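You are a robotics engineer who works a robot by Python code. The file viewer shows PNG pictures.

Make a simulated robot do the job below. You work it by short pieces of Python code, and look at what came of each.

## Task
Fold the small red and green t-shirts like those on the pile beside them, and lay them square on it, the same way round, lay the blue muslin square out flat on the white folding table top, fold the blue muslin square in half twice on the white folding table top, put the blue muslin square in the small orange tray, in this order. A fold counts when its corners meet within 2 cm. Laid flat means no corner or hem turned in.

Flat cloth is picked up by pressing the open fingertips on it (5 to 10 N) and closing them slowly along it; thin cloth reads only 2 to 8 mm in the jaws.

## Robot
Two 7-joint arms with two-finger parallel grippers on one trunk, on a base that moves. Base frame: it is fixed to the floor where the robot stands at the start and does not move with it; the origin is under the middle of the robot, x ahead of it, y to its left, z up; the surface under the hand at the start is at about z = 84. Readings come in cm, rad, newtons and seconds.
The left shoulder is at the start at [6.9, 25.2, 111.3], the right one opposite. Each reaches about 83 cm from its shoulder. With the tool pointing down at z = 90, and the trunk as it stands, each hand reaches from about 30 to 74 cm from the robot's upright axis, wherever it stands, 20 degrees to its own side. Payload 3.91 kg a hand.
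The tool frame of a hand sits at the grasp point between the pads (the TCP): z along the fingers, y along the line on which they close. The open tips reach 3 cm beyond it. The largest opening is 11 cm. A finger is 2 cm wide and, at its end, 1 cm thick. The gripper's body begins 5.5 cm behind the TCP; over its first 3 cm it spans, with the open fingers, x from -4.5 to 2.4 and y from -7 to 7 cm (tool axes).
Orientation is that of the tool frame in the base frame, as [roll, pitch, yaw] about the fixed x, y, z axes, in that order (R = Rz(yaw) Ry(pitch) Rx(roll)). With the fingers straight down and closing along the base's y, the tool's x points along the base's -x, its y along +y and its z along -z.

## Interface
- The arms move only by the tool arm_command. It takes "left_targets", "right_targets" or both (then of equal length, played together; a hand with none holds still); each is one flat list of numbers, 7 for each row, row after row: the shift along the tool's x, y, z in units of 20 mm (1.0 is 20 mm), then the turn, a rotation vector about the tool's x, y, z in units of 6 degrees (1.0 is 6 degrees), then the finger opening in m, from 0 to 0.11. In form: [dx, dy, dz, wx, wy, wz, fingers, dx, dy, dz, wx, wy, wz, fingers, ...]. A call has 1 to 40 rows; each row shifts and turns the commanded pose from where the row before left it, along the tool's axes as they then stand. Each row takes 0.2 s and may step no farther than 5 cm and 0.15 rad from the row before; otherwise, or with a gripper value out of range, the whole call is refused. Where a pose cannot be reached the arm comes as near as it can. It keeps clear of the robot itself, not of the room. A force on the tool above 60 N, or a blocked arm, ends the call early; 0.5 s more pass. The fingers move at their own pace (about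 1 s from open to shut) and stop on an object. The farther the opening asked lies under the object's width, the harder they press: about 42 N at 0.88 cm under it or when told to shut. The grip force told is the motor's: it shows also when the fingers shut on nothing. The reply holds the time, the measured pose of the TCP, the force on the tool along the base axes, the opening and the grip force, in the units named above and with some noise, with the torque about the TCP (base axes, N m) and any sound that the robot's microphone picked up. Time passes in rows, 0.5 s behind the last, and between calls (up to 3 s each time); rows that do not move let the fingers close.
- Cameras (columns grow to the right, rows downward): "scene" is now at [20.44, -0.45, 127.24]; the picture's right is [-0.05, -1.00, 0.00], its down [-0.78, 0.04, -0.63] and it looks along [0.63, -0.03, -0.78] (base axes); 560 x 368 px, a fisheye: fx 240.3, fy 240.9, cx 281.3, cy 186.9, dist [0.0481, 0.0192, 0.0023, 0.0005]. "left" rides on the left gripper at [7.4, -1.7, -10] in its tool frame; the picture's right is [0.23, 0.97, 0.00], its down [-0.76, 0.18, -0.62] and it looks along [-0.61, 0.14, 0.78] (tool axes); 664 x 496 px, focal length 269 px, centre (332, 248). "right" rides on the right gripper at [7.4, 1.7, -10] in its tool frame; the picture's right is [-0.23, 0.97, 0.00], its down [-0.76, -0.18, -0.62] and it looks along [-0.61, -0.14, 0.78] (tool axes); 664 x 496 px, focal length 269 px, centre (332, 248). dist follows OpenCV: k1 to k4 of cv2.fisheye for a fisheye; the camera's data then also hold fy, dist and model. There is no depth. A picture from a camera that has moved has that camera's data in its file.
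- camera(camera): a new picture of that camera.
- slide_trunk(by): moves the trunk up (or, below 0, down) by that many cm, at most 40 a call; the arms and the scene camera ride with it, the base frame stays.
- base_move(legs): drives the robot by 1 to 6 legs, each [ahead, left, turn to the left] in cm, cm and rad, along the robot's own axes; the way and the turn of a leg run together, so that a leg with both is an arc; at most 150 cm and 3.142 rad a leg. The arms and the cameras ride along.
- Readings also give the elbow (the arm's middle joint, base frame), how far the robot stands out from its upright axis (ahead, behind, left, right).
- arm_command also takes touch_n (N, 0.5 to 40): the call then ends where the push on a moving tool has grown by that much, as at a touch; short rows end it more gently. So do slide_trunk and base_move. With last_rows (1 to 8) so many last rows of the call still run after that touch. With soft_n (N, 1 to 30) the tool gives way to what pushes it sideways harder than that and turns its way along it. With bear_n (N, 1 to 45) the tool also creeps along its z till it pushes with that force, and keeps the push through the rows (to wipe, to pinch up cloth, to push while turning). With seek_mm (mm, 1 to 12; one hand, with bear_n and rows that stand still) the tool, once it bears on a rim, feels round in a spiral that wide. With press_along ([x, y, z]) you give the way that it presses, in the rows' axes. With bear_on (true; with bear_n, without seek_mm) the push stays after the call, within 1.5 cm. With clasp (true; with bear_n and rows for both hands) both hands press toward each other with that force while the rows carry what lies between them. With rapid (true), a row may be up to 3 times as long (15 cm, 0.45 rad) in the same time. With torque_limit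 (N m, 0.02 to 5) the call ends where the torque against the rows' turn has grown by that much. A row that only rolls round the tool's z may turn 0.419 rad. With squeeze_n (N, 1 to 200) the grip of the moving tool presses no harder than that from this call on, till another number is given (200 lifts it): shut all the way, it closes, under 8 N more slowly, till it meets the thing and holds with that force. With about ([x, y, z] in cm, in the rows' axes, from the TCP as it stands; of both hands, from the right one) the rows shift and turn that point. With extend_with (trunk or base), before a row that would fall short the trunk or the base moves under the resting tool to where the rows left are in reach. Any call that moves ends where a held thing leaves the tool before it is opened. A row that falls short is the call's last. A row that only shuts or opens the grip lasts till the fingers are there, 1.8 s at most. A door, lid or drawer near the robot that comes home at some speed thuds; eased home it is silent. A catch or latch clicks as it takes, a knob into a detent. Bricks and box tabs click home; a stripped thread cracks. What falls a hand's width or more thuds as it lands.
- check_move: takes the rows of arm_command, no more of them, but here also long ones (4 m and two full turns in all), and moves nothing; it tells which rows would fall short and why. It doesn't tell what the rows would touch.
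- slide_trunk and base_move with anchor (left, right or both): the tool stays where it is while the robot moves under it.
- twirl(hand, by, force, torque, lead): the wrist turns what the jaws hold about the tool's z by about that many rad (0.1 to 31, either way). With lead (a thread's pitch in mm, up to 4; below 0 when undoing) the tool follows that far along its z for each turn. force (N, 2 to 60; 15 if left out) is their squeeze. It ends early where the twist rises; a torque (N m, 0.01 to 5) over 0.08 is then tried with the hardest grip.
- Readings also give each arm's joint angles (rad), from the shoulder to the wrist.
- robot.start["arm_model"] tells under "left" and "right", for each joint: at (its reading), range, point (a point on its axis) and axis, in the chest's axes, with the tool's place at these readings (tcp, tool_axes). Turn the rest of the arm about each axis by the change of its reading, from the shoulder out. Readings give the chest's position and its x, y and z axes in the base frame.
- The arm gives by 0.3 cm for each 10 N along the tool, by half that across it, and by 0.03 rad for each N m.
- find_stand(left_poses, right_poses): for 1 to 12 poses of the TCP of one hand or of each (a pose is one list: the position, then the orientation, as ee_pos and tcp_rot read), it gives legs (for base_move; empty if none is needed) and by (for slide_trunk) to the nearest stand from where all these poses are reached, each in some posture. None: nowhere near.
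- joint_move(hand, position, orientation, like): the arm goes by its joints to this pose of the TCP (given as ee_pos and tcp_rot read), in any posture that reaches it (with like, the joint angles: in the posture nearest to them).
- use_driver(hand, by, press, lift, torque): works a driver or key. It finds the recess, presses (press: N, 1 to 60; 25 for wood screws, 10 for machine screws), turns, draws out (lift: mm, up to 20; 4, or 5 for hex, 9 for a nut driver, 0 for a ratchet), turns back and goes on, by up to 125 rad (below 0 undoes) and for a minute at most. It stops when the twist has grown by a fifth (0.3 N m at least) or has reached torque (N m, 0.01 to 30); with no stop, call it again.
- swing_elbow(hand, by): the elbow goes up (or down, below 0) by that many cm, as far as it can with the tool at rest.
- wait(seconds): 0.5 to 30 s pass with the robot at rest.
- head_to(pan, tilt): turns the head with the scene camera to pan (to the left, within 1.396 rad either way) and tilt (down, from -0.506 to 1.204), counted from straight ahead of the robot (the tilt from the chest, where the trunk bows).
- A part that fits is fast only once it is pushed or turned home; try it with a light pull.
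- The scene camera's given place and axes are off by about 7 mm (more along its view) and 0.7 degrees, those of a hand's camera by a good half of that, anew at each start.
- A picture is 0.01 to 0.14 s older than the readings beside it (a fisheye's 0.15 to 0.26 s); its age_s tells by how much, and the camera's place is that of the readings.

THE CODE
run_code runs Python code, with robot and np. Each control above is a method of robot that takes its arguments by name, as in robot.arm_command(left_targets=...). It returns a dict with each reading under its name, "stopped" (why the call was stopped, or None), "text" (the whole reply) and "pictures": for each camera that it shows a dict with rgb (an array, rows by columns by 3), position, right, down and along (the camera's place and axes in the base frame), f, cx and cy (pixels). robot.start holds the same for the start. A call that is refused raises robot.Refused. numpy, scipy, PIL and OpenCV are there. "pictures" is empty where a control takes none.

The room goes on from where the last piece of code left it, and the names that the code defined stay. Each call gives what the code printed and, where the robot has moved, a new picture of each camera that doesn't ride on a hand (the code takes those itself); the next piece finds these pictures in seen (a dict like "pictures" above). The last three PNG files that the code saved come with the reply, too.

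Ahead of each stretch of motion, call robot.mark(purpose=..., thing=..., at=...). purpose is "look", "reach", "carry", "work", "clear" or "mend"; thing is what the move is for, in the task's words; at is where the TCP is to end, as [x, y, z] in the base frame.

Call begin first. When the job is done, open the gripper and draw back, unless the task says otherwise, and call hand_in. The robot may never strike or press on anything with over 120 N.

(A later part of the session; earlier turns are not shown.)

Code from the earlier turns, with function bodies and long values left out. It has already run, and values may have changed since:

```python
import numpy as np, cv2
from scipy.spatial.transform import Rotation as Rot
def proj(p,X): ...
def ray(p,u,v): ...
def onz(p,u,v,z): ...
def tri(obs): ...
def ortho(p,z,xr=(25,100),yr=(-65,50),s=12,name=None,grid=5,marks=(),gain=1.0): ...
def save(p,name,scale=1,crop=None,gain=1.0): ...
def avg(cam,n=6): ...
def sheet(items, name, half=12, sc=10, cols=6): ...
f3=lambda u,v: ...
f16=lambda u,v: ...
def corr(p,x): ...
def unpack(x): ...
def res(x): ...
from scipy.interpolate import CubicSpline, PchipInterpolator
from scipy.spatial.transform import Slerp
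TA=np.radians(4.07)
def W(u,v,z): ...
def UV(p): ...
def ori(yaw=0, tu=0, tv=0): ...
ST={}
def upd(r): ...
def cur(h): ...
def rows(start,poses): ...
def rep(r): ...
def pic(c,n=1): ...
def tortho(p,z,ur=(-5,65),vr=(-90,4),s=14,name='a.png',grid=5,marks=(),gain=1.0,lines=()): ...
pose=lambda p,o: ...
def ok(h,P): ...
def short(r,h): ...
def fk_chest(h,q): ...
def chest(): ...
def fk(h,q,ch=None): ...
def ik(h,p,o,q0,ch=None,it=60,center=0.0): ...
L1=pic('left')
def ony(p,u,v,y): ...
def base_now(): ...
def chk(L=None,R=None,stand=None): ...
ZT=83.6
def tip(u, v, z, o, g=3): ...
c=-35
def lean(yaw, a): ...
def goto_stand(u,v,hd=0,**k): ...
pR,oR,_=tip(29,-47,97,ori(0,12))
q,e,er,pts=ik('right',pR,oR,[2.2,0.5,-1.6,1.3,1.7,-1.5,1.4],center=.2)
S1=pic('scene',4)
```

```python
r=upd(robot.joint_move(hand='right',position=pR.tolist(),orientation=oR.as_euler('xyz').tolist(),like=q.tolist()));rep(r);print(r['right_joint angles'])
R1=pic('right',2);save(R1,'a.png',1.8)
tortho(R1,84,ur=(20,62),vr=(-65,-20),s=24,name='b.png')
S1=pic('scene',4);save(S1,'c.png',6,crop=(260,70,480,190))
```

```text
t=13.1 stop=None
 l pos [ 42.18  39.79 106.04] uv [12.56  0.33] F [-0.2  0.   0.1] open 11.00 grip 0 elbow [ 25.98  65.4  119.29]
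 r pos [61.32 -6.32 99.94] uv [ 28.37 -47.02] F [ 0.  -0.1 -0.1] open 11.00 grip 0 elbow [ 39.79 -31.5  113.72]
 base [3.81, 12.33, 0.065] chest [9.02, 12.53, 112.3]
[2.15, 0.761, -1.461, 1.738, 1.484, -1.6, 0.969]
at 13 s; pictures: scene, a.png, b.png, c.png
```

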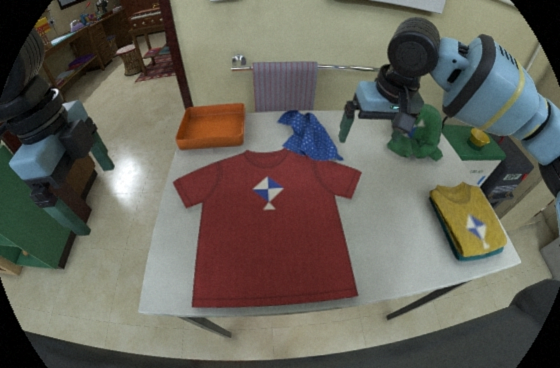

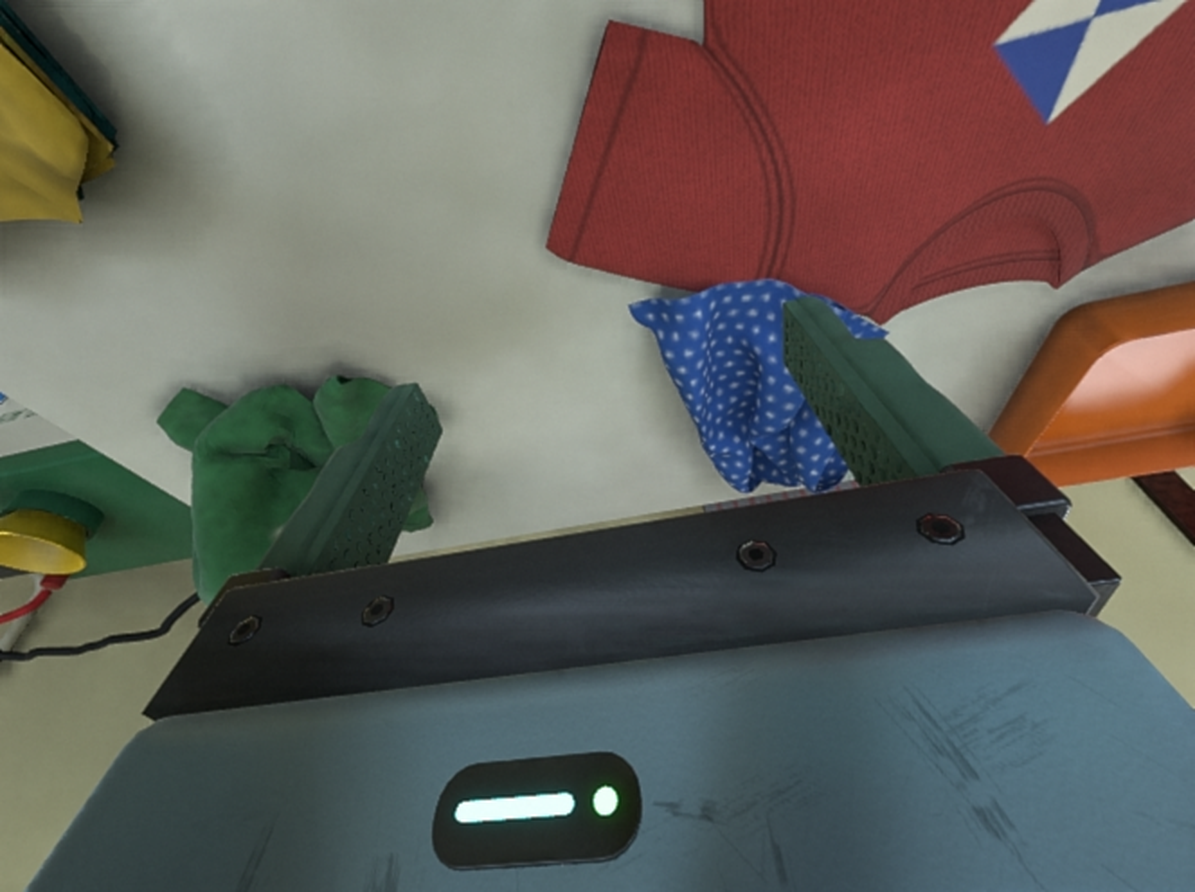

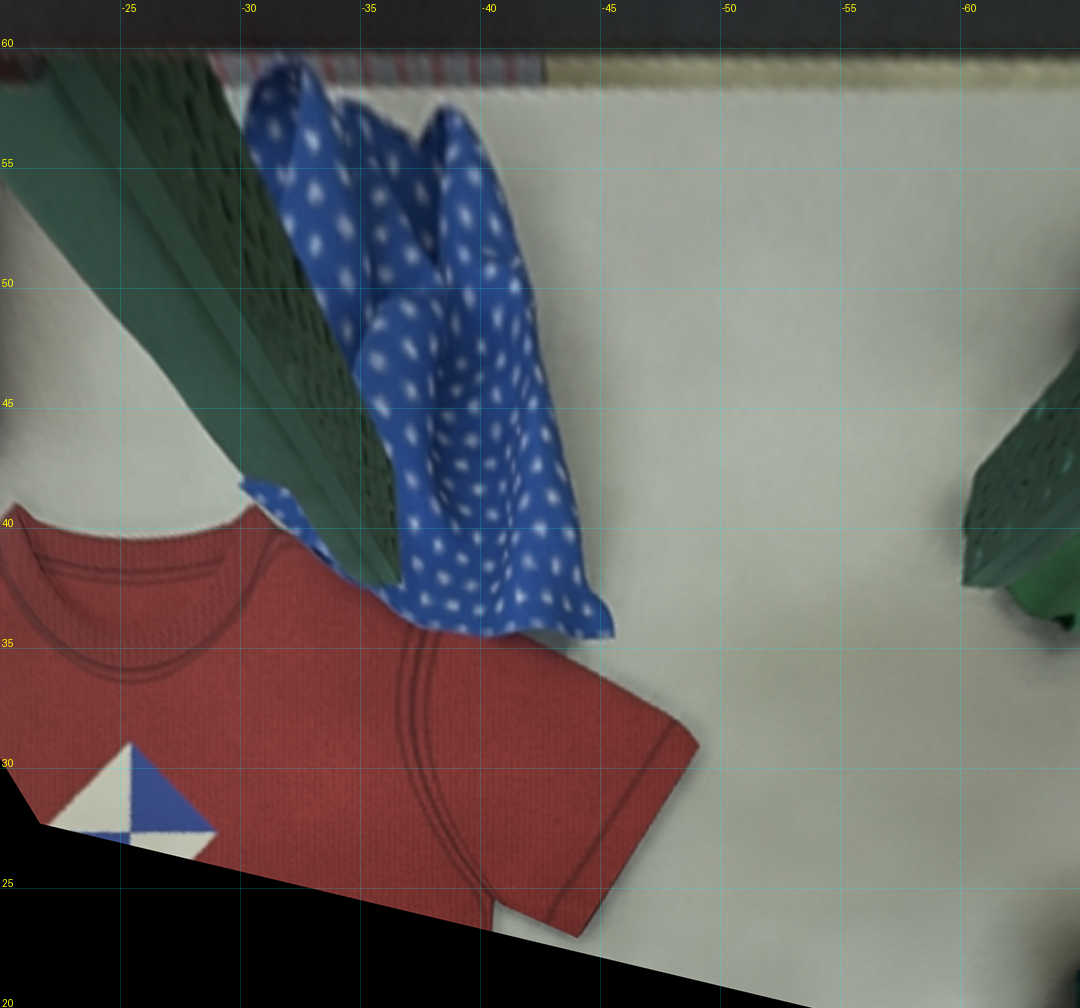

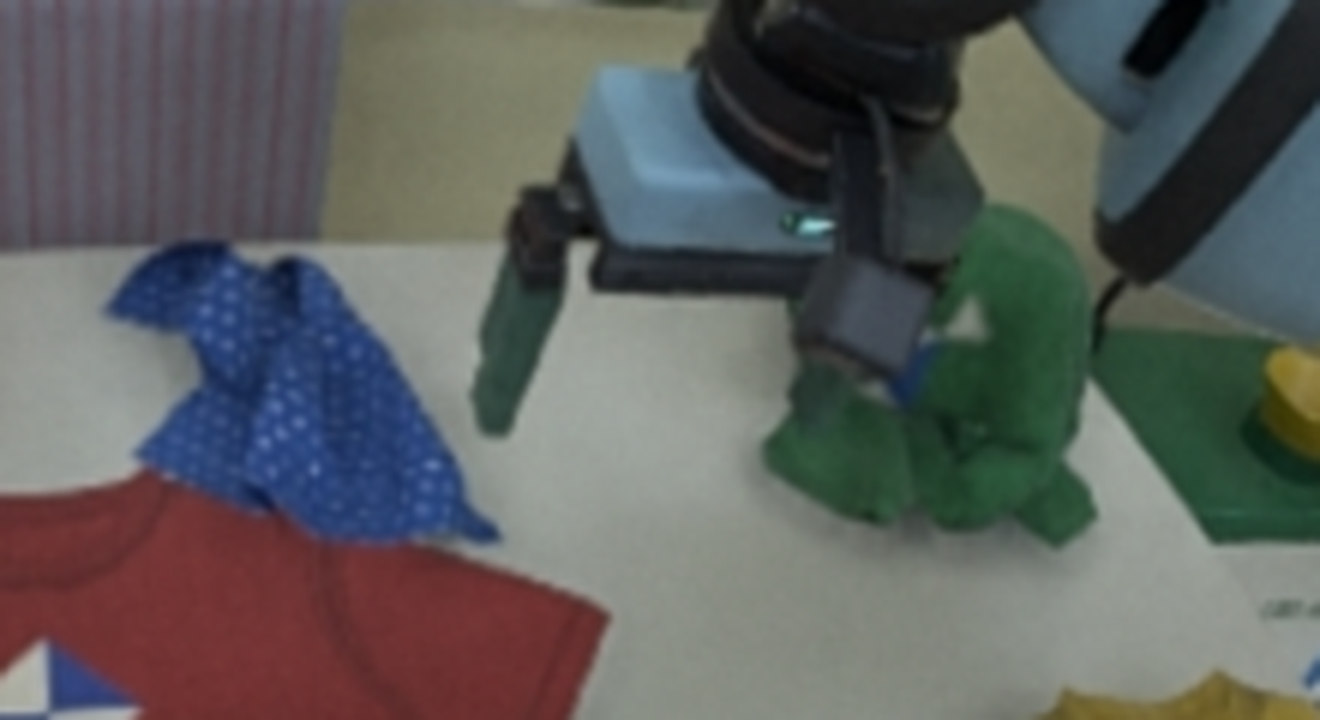

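```python
lib4=r'''
def curg(h): return G[h]
def smooth(start,wps,n,ts=None,ease=(1,1)):
    P=[start]+list(wps);pos=np.array([p[0] for p in P],float)
    if ts is None:
        d=[max(np.linalg.norm(pos[i+1]-pos[i]),20*(P[i][1].inv()*P[i+1][1]).magnitude(),.3) for i in range(len(P)-1)]
        ts=np.r_[0,np.cumsum(d)]
    else: ts=np.r_[0,ts]
    ts=np.array(ts,float)/ts[-1]
    k=np.linspace(0,1,201);a=min(.35,2.5/n)
    w=np.ones(201)
    if ease[0]: w=np.minimum(w,.15+k/a)
    if ease[1]: w=np.minimum(w,.15+(1-k)/a)
    cs=np.r_[0,np.cumsum((w[1:]+w[:-1])/2)];cs/=cs[-1]
    s=np.interp(np.arange(1,n+1)/n,k,cs)
    f=PchipInterpolator(ts,pos);sl=Slerp(ts,Rot.concatenate([p[1] for p in P]))
    g=np.interp(s,ts,[p[2] for p in P])
    return [(f(si),sl(min(si,1.)),gi) for si,gi in zip(s,g)]
def start_of(h): p,o=cur(h);return (p,o,G[h])
def okrows(st,P,lim=4.7,rl=.14):
    Q=[st]+P
    return all(np.linalg.norm(Q[i+1][0]-Q[i][0])<=lim and (Q[i][1].inv()*Q[i+1][1]).magnitude()<=rl for i in range(len(P)))
def plan(L=None,R=None,v=18,ts=None,n=None,ease=(1,1)):
    H={h:w for h,w in(('left',L),('right',R)) if w}
    m=n or 3
    while True:
        out={h:smooth(start_of(h),w,m,ts,ease) for h,w in H.items()}
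        if all(okrows(start_of(h),out[h],lim=(4.7 if n else min(4.7,v*.2))) for h in H): return out
        m+=1
        if m>120: raise Exception('too long')
def send(P,check=True,**k):
    n=len(next(iter(P.values())))
    a={h+'_targets':rows(cur(h),p) for h,p in P.items()}
    if check:
        t=robot.check_move(**{kk:vv[:280] for kk,vv in a.items()})['text']
        if t!='every row is in reach': print('NOT SENT:',t);raise Exception('reach')
    for i in range(0,n,40):
        r=upd(robot.arm_command(**{kk:vv[7*i:7*i+280] for kk,vv in a.items()},**k))
        if r['stopped']: break
    for h,p in P.items(): G[h]=p[-1][2]
    rep(r);print(' rows',n)
    return r
def go(L=None,R=None,v=18,ts=None,n=None,ease=(1,1),check=True,**k): return send(plan(L,R,v,ts,n,ease),check,**k)
def tipof(h):
    p,o=cur(h);t=p+3*o.apply([0,0,1.]);return np.r_[UV(t),t[2]]
def raw(L=None,R=None,**k):
    a={}
    if L is not None: a['left_targets']=[float(x) for r_ in L for x in r_];G['left']=L[-1][6]*100
    if R is not None: a['right_targets']=[float(x) for r_ in R for x in r_];G['right']=R[-1][6]*100
    r=upd(robot.arm_command(**a,**k));rep(r);print(' tips',tipof('left'),tipof('right'));return r
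def still(g,n): return [[0,0,0,0,0,0,g/100]]*n
def mark(purpose,thing,p): robot.mark(purpose=purpose,thing=thing,at=[float(x) for x in (p[0] if isinstance(p,tuple) else p)])
'''
open('lib4.py','w').write(lib4); exec(lib4)
G={'left':11,'right':11}
o=ori(0,12)
tg=tip(38.2,-43.2,ZT+1.3,o,3.6)
mark('reach','blue muslin square',tip(38.2,-43.2,ZT,o))
go(R=[tip(36.8,-43.5,89.5,o,4),tg])
r=raw(R=still(3.6,6),bear_n=6);print(r['text'])
R1=pic('right',2);save(R1,'a.png',1.8)
```

```text
t=15.1 stop=None
 l pos [ 42.18  39.79 106.05] uv [12.56  0.33] F [-0.1 -0.1  0.1] open 11.00 grip 0 elbow [ 26.    65.41 119.22]
 r pos [70.27 -1.89 87.81] uv [ 37.62 -43.24] F [-0.1  0.1 -0.2] open 3.55 grip 0 elbow [ 43.99 -23.18 108.11]
 base [3.81, 12.33, 0.065] chest [9.01, 12.52, 112.17]
 rows 7
t=16.6 stop=None
 l pos [ 42.14  39.79 106.06] uv [12.52  0.33] F [0.  0.1 0.1] open 11.00 grip 0 elbow [ 26.    65.41 119.22]
 r pos [70.48 -1.89 86.96] uv [ 37.83 -43.25] F [-1.3 -1.2  7.2] open 3.55 grip 0 elbow [ 44.   -23.01 107.71]
 base [3.81, 12.33, 0.065] chest [8.96, 12.52, 112.16]
 tips [ 12.51   0.33 103.06] [ 38.45 -43.26  84.03]
time: 16.6
left_ee_pos: [42.14, 39.79, 106.06]
left_tcp_rot: [-3.14, 0.002, 1.709]
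left_force: [0.0, 0.1, 0.1]
left_mean force: [-0.13, -0.11, 0.19]
left_moment: [-0.01, 0.0, 0.0]
left_opening: 11.0
left_grasp_force: 0.1
left_joint angles: [2.48, 1.005, -1.585, 2.143, 1.939, -1.726, -0.332]
left_elbow: [26.0, 65.41, 119.22]
right_ee_pos: [70.48, -1.89, 86.96]
right_tcp_rot: [-3.138, 0.21, -3.07]
right_force: [-1.3, -1.2, 7.2]
right_mean force: [-0.34, -0.29, 2.01]
right_moment: [0.08, 0.01, 0.02]
right_opening: 3.55
right_grasp_force: 0.1
right_joint angles: [1.957, 0.475, -1.546, 1.25, 1.33, -1.365, 0.792]
right_elbow: [44.0, -23.01, 107.71]
right joints allow a turn about the tool's z of: [2.269, -3.665]
trunk travel left (down, up): [-37.7, 13.7]
robot x, y, heading: [3.81, 12.33, 0.065]
stands out: [69.0, 30.0, 58.0, 44.0]
chest position: [8.96, 12.52, 112.16]
chest axes: [[0.8741, 0.0582, -0.4822], [-0.0665, 0.9978, -0.0001], [0.4811, 0.0321, 0.8761]]
head pan, tilt: [-0.054, 0.888]
at 17 s; pictures: scene, a.png
```

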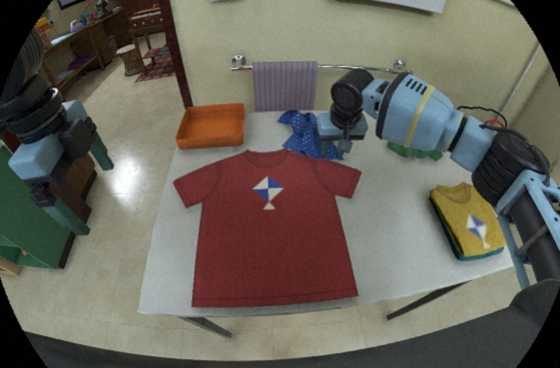

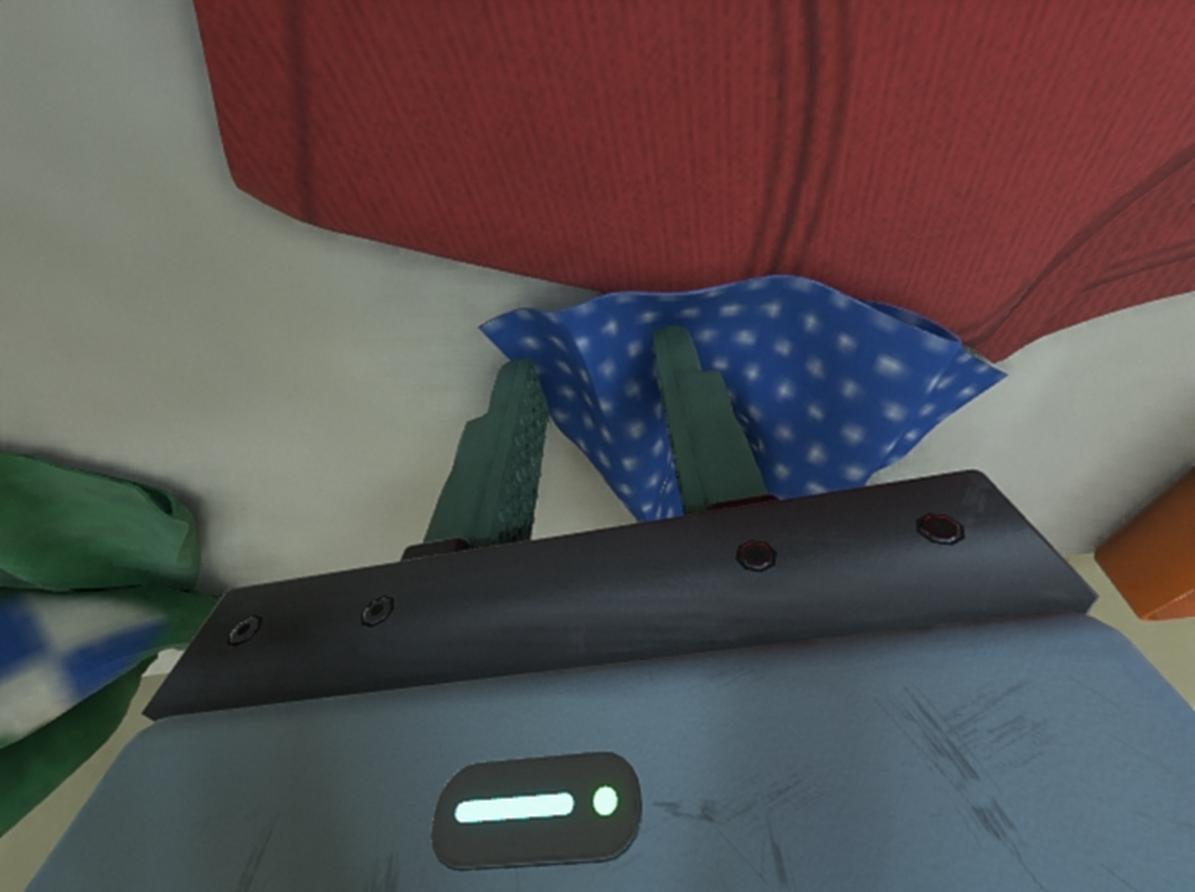

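```python
def closing(g0,step=.5,shift=0):
    out=[];g=g0
    while g>0:
        g2=g-step
        if g2<.5:g2=0
        out.append([0,shift*(g-g2)/2/2,0,0,0,0,g2/100]);g=g2
    return out+still(0,1)
r=raw(R=closing(3.6),bear_n=6)
R1=pic('right',2);save(R1,'a.png',3.5,crop=(220,110,560,330))
```

```text
t=19.8 stop=None
 l pos [ 42.11  39.78 106.07] uv [12.48  0.32] F [-0.1 -0.3  0.3] open 11.00 grip 0 elbow [ 26.    65.41 119.22]
 r pos [70.53 -1.85 86.97] uv [ 37.88 -43.22] F [-0.7 -0.5  6.7] open 0.20 grip 37 elbow [ 43.99 -23.12 107.6 ]
 base [3.81, 12.33, 0.065] chest [8.96, 12.53, 112.16]
 tips [ 12.48   0.32 103.07] [ 38.53 -43.23  84.04]
at 20 s; pictures: scene, a.png
```

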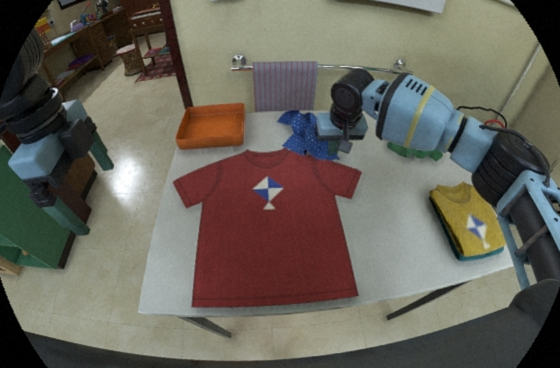

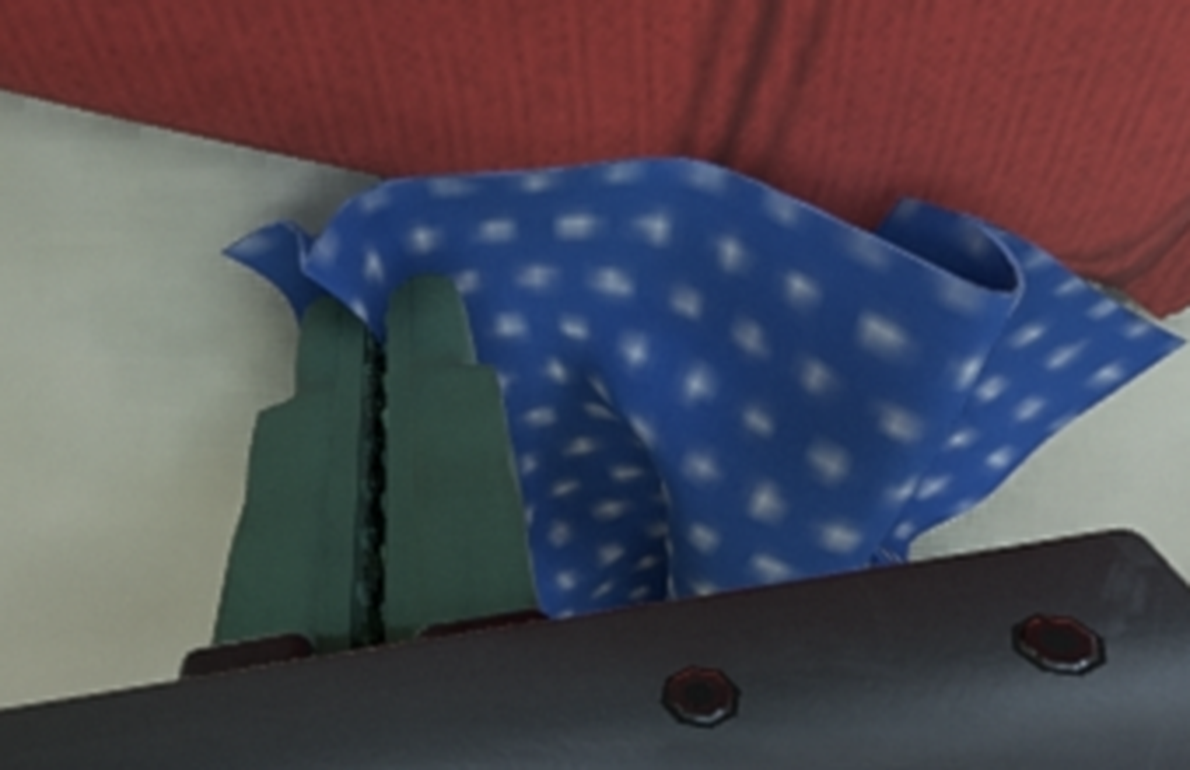

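```python
tg=tip(49,-52.5,ZT+1.2,ori(0,28),0)
mark('carry','blue muslin square',tg)
go(R=[tip(40.5,-45,ZT+4,ori(0,16),0),tip(46,-50,ZT+4.5,ori(0,24),0),tg],v=12)
R1=pic('right',2);save(R1,'a.png',1.8)
S1=pic('scene',4);save(S1,'c.png',6,crop=(260,70,480,190))
```

```text
t=22.2 stop=None
 l pos [ 42.16  39.78 106.08] uv [12.53  0.32] F [ 0.1 -0.3  0.1] open 11.00 grip 0 elbow [ 26.    65.41 119.22]
 r pos [ 80.87 -10.5   87.09] uv [ 47.58 -52.58] F [ 0.  -0.4  0.2] open 0.20 grip 37 elbow [ 43.91 -23.19 106.91]
 base [3.81, 12.33, 0.065] chest [9.07, 12.5, 112.09]
 rows 10
at 22 s; pictures: scene, a.png, c.png
```

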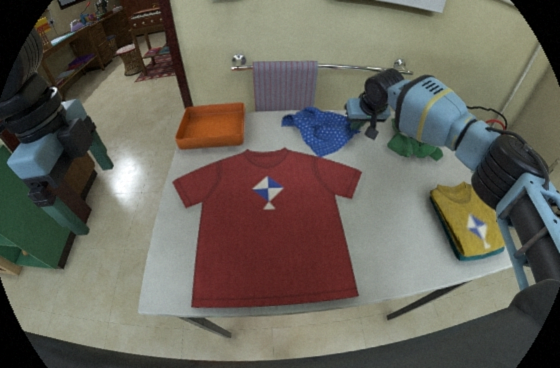

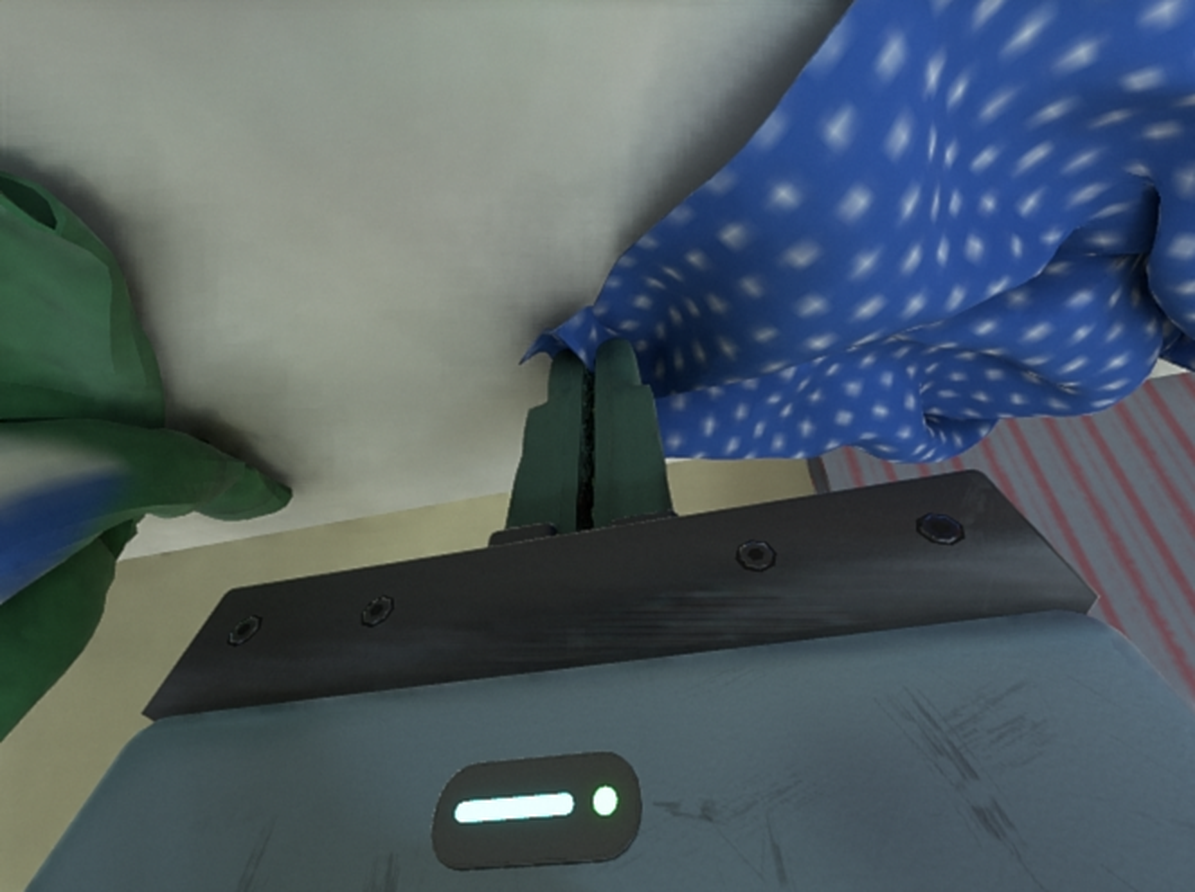

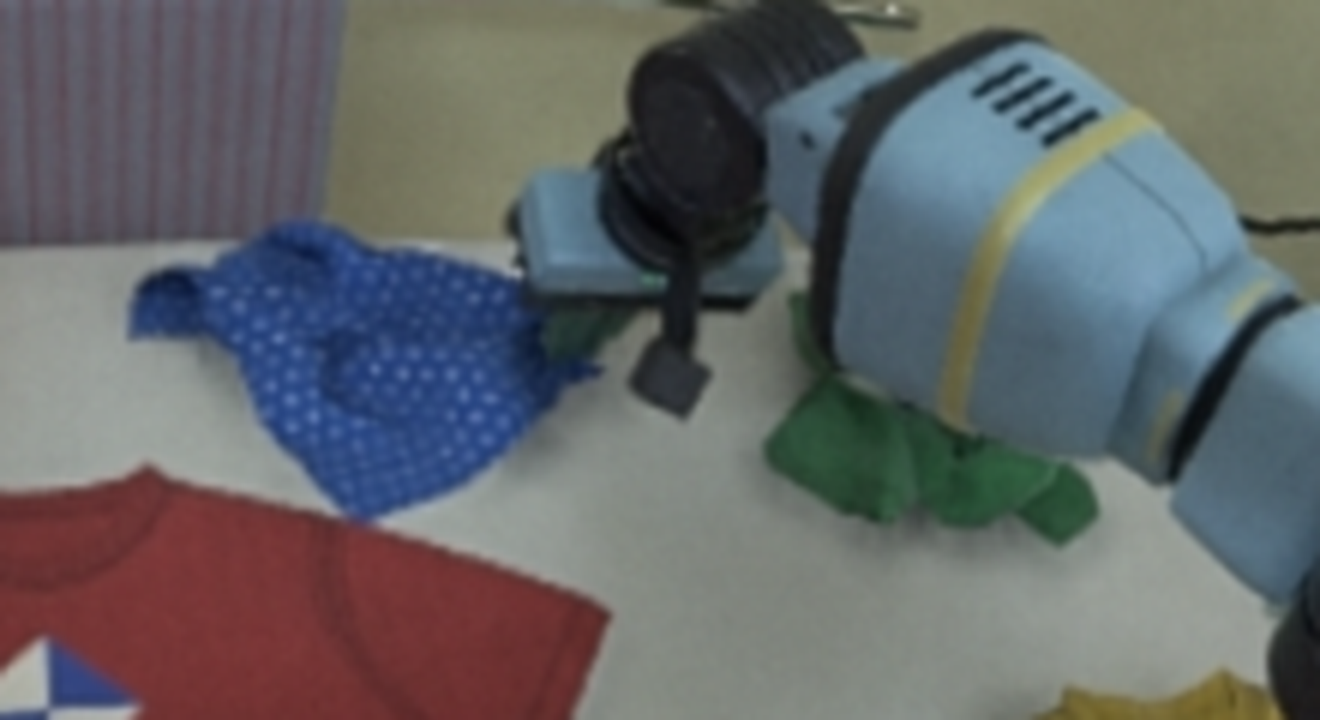

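```python
tortho(S1,84,ur=(28,68),vr=(-65,-15),s=24,name='b.png')
tortho(R1,84,ur=(28,68),vr=(-65,-15),s=24,name='a.png')
```

```text
at 22 s; pictures: b.png, a.png
```

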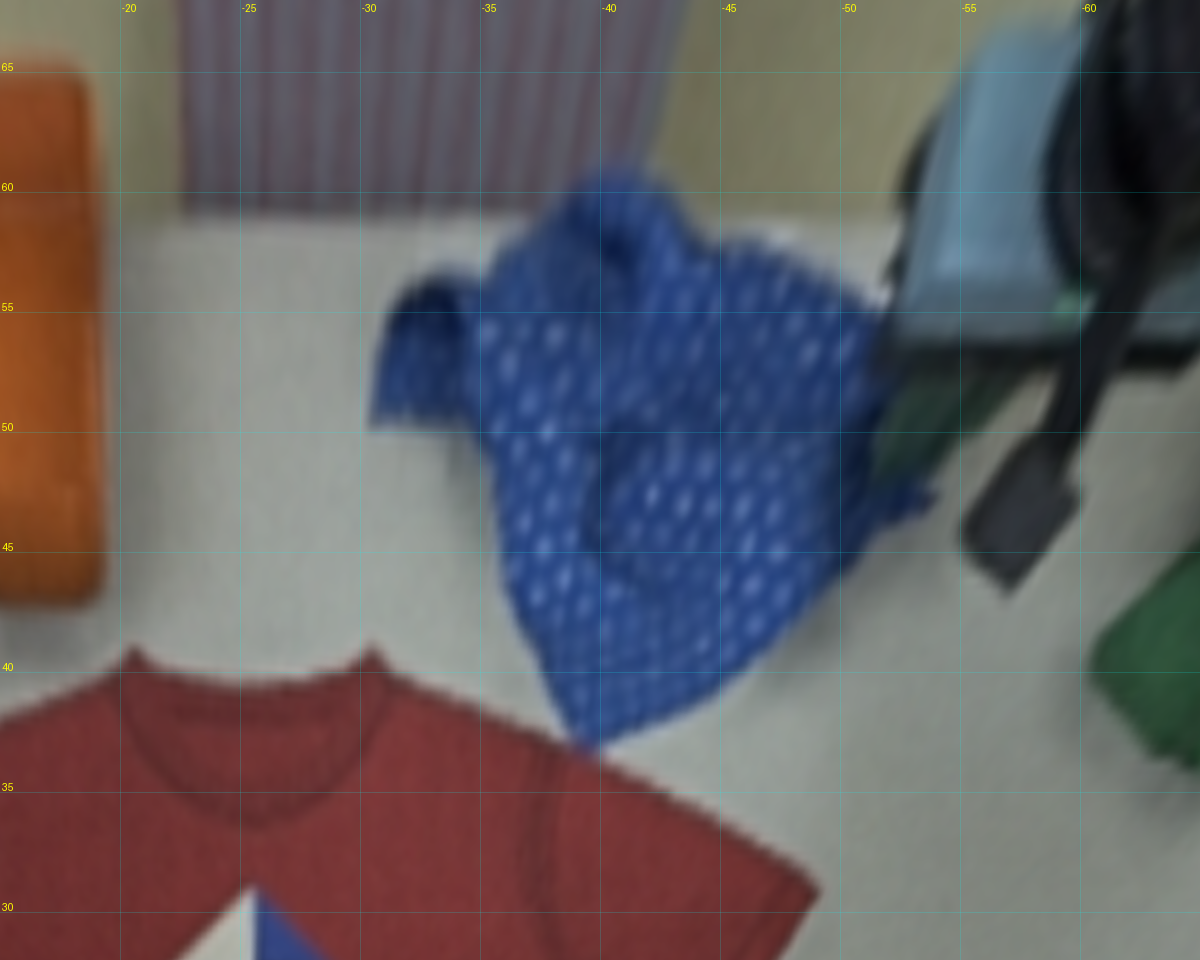

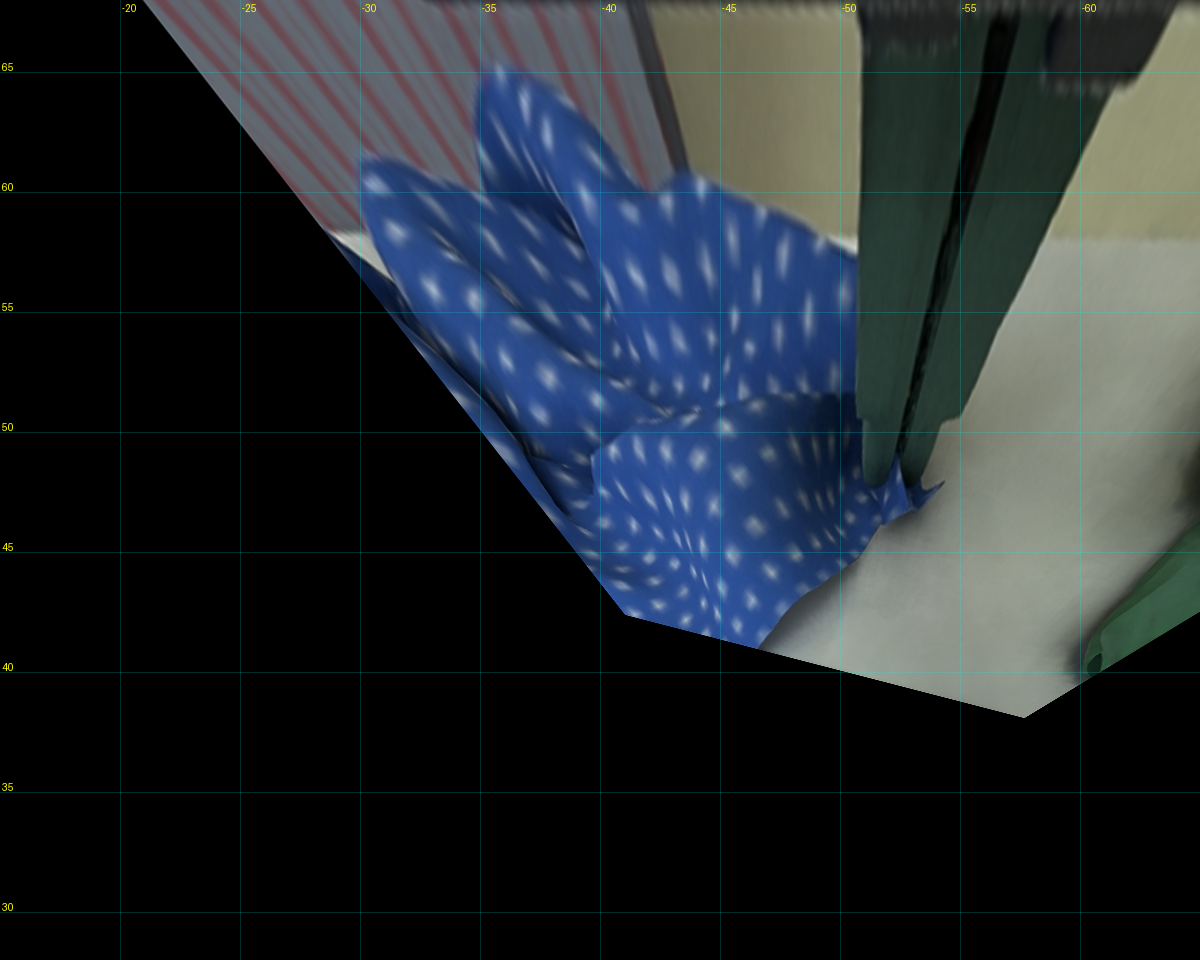

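```python
tg=tip(29,-63,ZT+1.0,ori(-35,5),0)
mark('carry','blue muslin square',tg)
go(R=[tip(42,-54.5,ZT+2.5,ori(-12,20),0),tip(34,-57.5,ZT+2.5,ori(-28,12),0),tg],v=12)
S1=pic('scene',4);tortho(S1,84,ur=(15,62),vr=(-86,-15),s=18,name='b.png')
R1=pic('right',2);save(R1,'a.png',1.5)
```

```text
t=25.2 stop=None
 l pos [ 42.16  39.79 106.05] uv [12.54  0.33] F [-0.1 -0.1  0.1] open 11.00 grip 0 elbow [ 26.    65.41 119.22]
 r pos [ 62.77 -22.23  87.52] uv [ 28.69 -63.  ] F [-0.1 -0.1  0. ] open 0.20 grip 37 elbow [ 34.2  -37.62 107.89]
 base [3.81, 12.33, 0.065] chest [9.06, 12.51, 112.13]
 rows 12
at 25 s; pictures: scene, b.png, a.png
```

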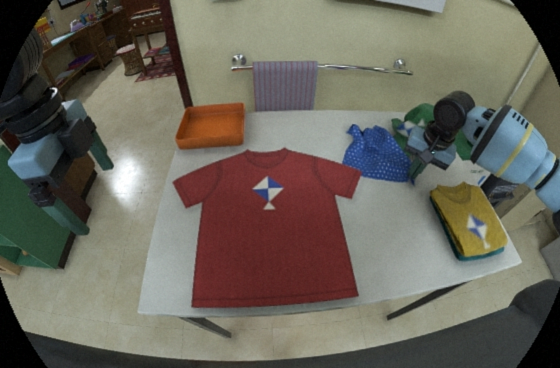

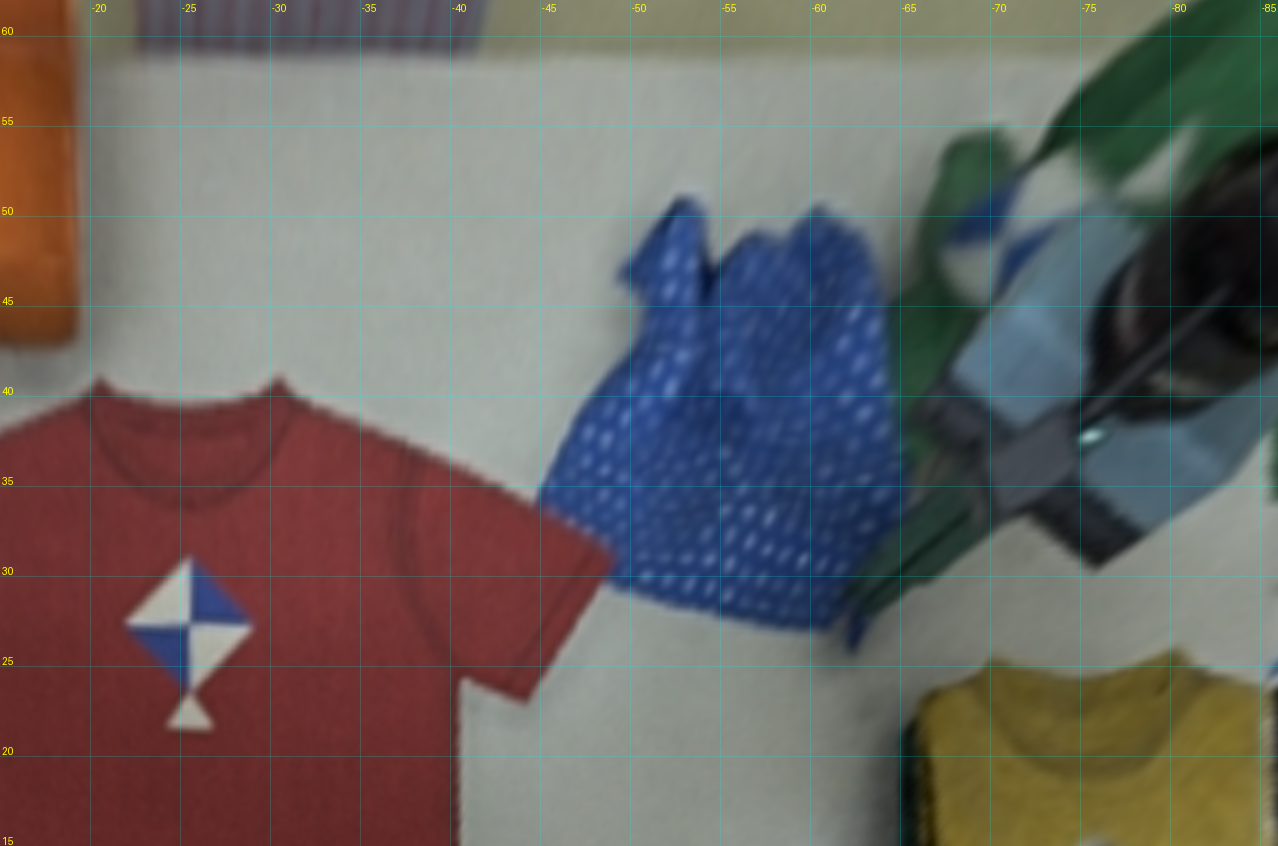

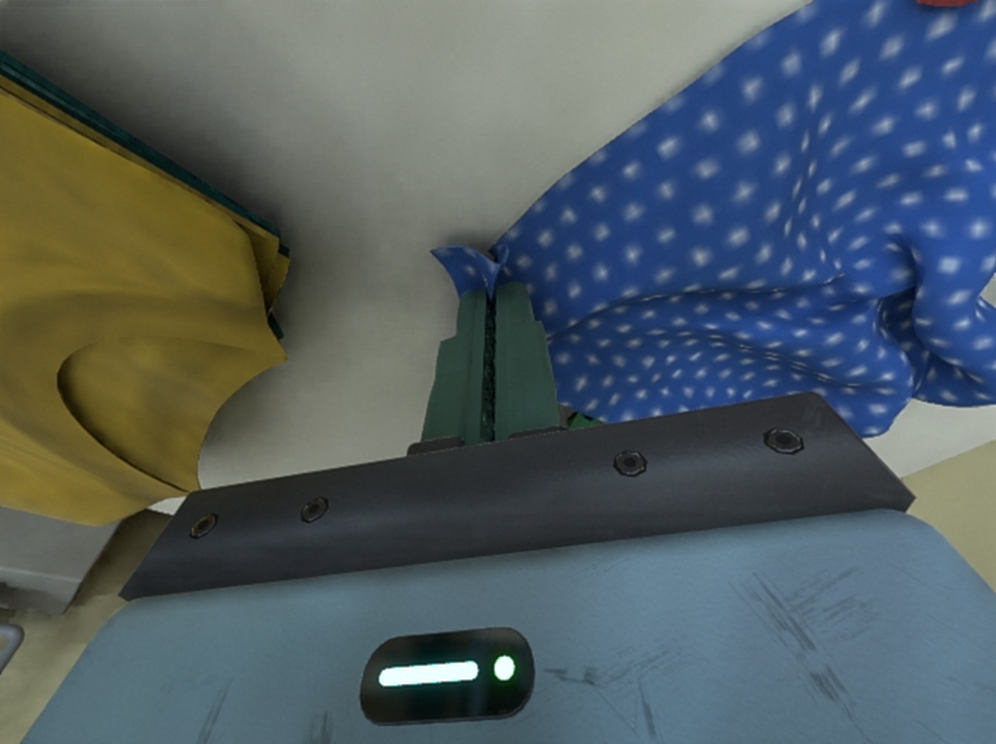

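```python
mark('clear','blue muslin square',tip(29,-62.5,ZT+5,ori(-35,5)))
raw(R=[[0,0,0,0,0,0,.02],[0,0,-.3,0,0,0,.036],[0,0,-.8,0,0,0,.036]])
c0=-25.4
gL=tip(35.6,c0+10.5,ZT+1.4,ori(-65),3.6);gR=tip(35.6,c0-10.5,ZT+1.4,ori(65),3.6)
mark('reach','red t-shirt',tip(35.6,c0+10.5,ZT,ori(-65)))
go(L=[tip(24,-7,ZT+14,ori(-78),5),tip(34,c0+11,ZT+6,ori(-66),3.6),gL],R=[tip(30,-53,ZT+10,ori(10),3.6),tip(34.5,c0-12,ZT+6,ori(60),3.6),gR],ts=[1,2,2.5],v=22)
L1=pic('left',2);R1=pic('right',2);save(L1,'a.png',1.5);save(R1,'b.png',1.5)
```

```text
t=26.5 stop=None
 l pos [ 42.16  39.77 106.05] uv [12.53  0.31] F [-0.1 -0.2  0.2] open 11.00 grip 0 elbow [ 26.    65.41 119.22]
 r pos [ 62.56 -22.26  89.67] uv [ 28.48 -63.01] F [-0.3 -0.2 -0.2] open 3.60 grip 0 elbow [ 34.11 -37.89 109.  ]
 base [3.81, 12.33, 0.065] chest [9.06, 12.5, 112.14]
 tips [ 12.52   0.3  103.05] [ 28.76 -63.01  86.68]
t=30.6 stop=None
 l pos [66.31 26.27 87.98] uv [ 35.66 -14.87] F [-0.1 -0.3  0.1] open 3.60 grip 0 elbow [ 41.82  44.52 110.79]
 r pos [67.78  5.34 88.  ] uv [ 35.65 -35.85] F [0.1 0.  0. ] open 3.60 grip 0 elbow [ 45.5  -15.91 107.79]
 base [3.81, 12.33, 0.065] chest [9.06, 12.5, 112.11]
 rows 18
at 31 s; pictures: scene, a.png, b.png
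```

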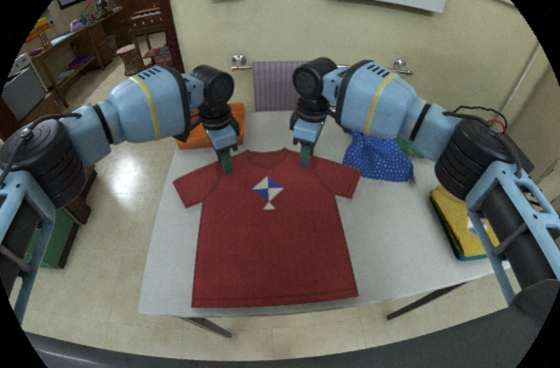

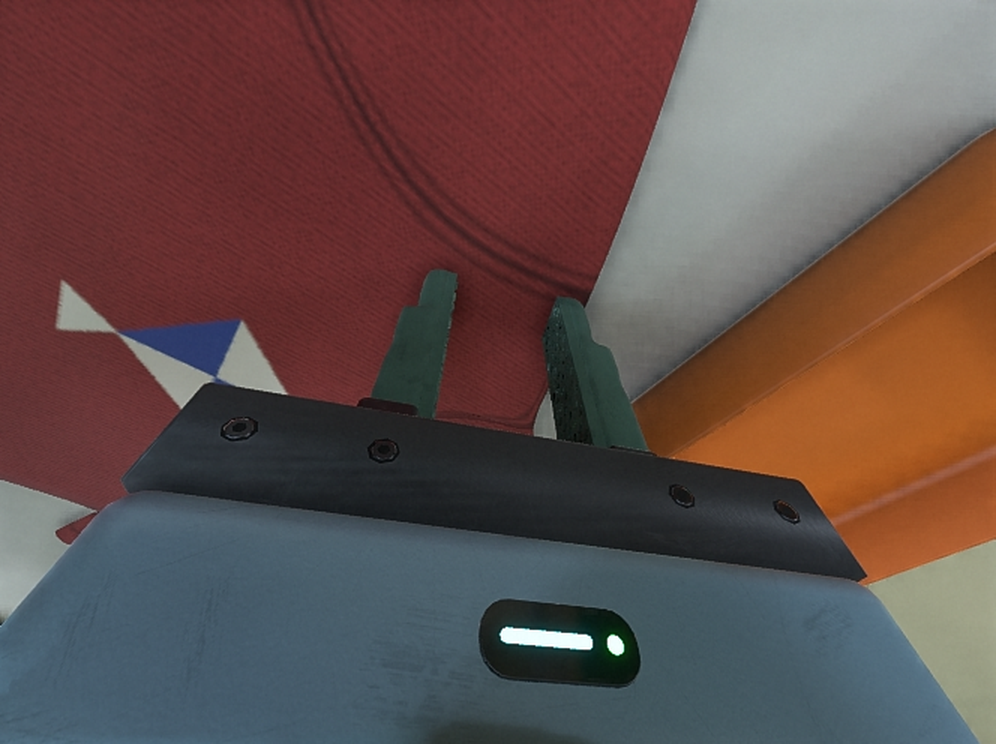

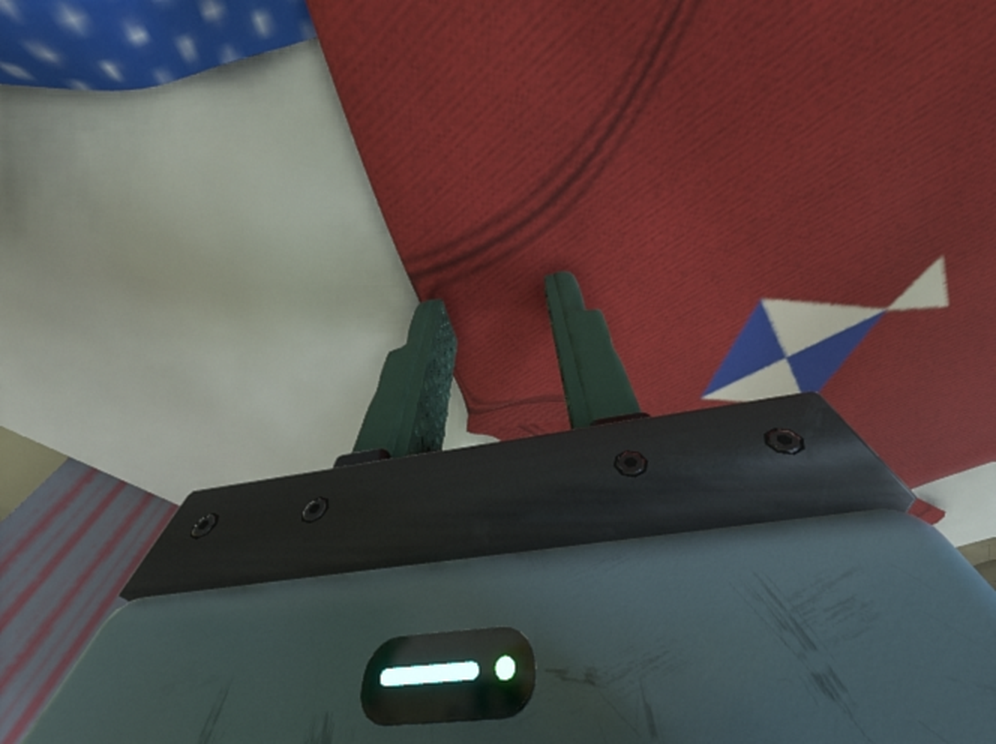

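```python
r=raw(L=still(3.6,6),R=still(3.6,6),bear_n=7)
r=raw(L=closing(3.6),R=closing(3.6),bear_n=7)
L1=pic('left',2);R1=pic('right',2);save(L1,'a.png',1.5);save(R1,'b.png',1.5)
```

```text
t=32.0 stop=None
 l pos [66.29 26.25 87.66] uv [ 35.64 -14.89] F [0.  0.8 7.8] open 3.60 grip 0 elbow [ 41.9   44.4  110.59]
 r pos [67.78  5.32 86.97] uv [ 35.64 -35.87] F [ 0.2 -0.8  6.4] open 3.60 grip 0 elbow [ 45.49 -15.82 107.2 ]
 base [3.81, 12.33, 0.065] chest [8.95, 12.5, 112.1]
 tips [ 35.64 -14.88  84.66] [ 35.63 -35.86  83.97]
t=39.1 stop=None
 l pos [66.2  26.17 87.67] uv [ 35.55 -14.96] F [-0.4 -2.5  7.2] open 0.35 grip 42 elbow [ 41.8   44.81 110.5 ]
 r pos [67.79  5.43 86.97] uv [ 35.66 -35.76] F [-1.4  0.8  6.8] open 0.33 grip 42 elbow [ 45.5  -15.7  107.11]
 base [3.81, 12.33, 0.065] chest [8.94, 12.49, 112.1]
 tips [ 35.56 -14.99  84.67] [ 35.65 -35.76  83.97]
at 39 s; pictures: scene, a.png, b.png
```

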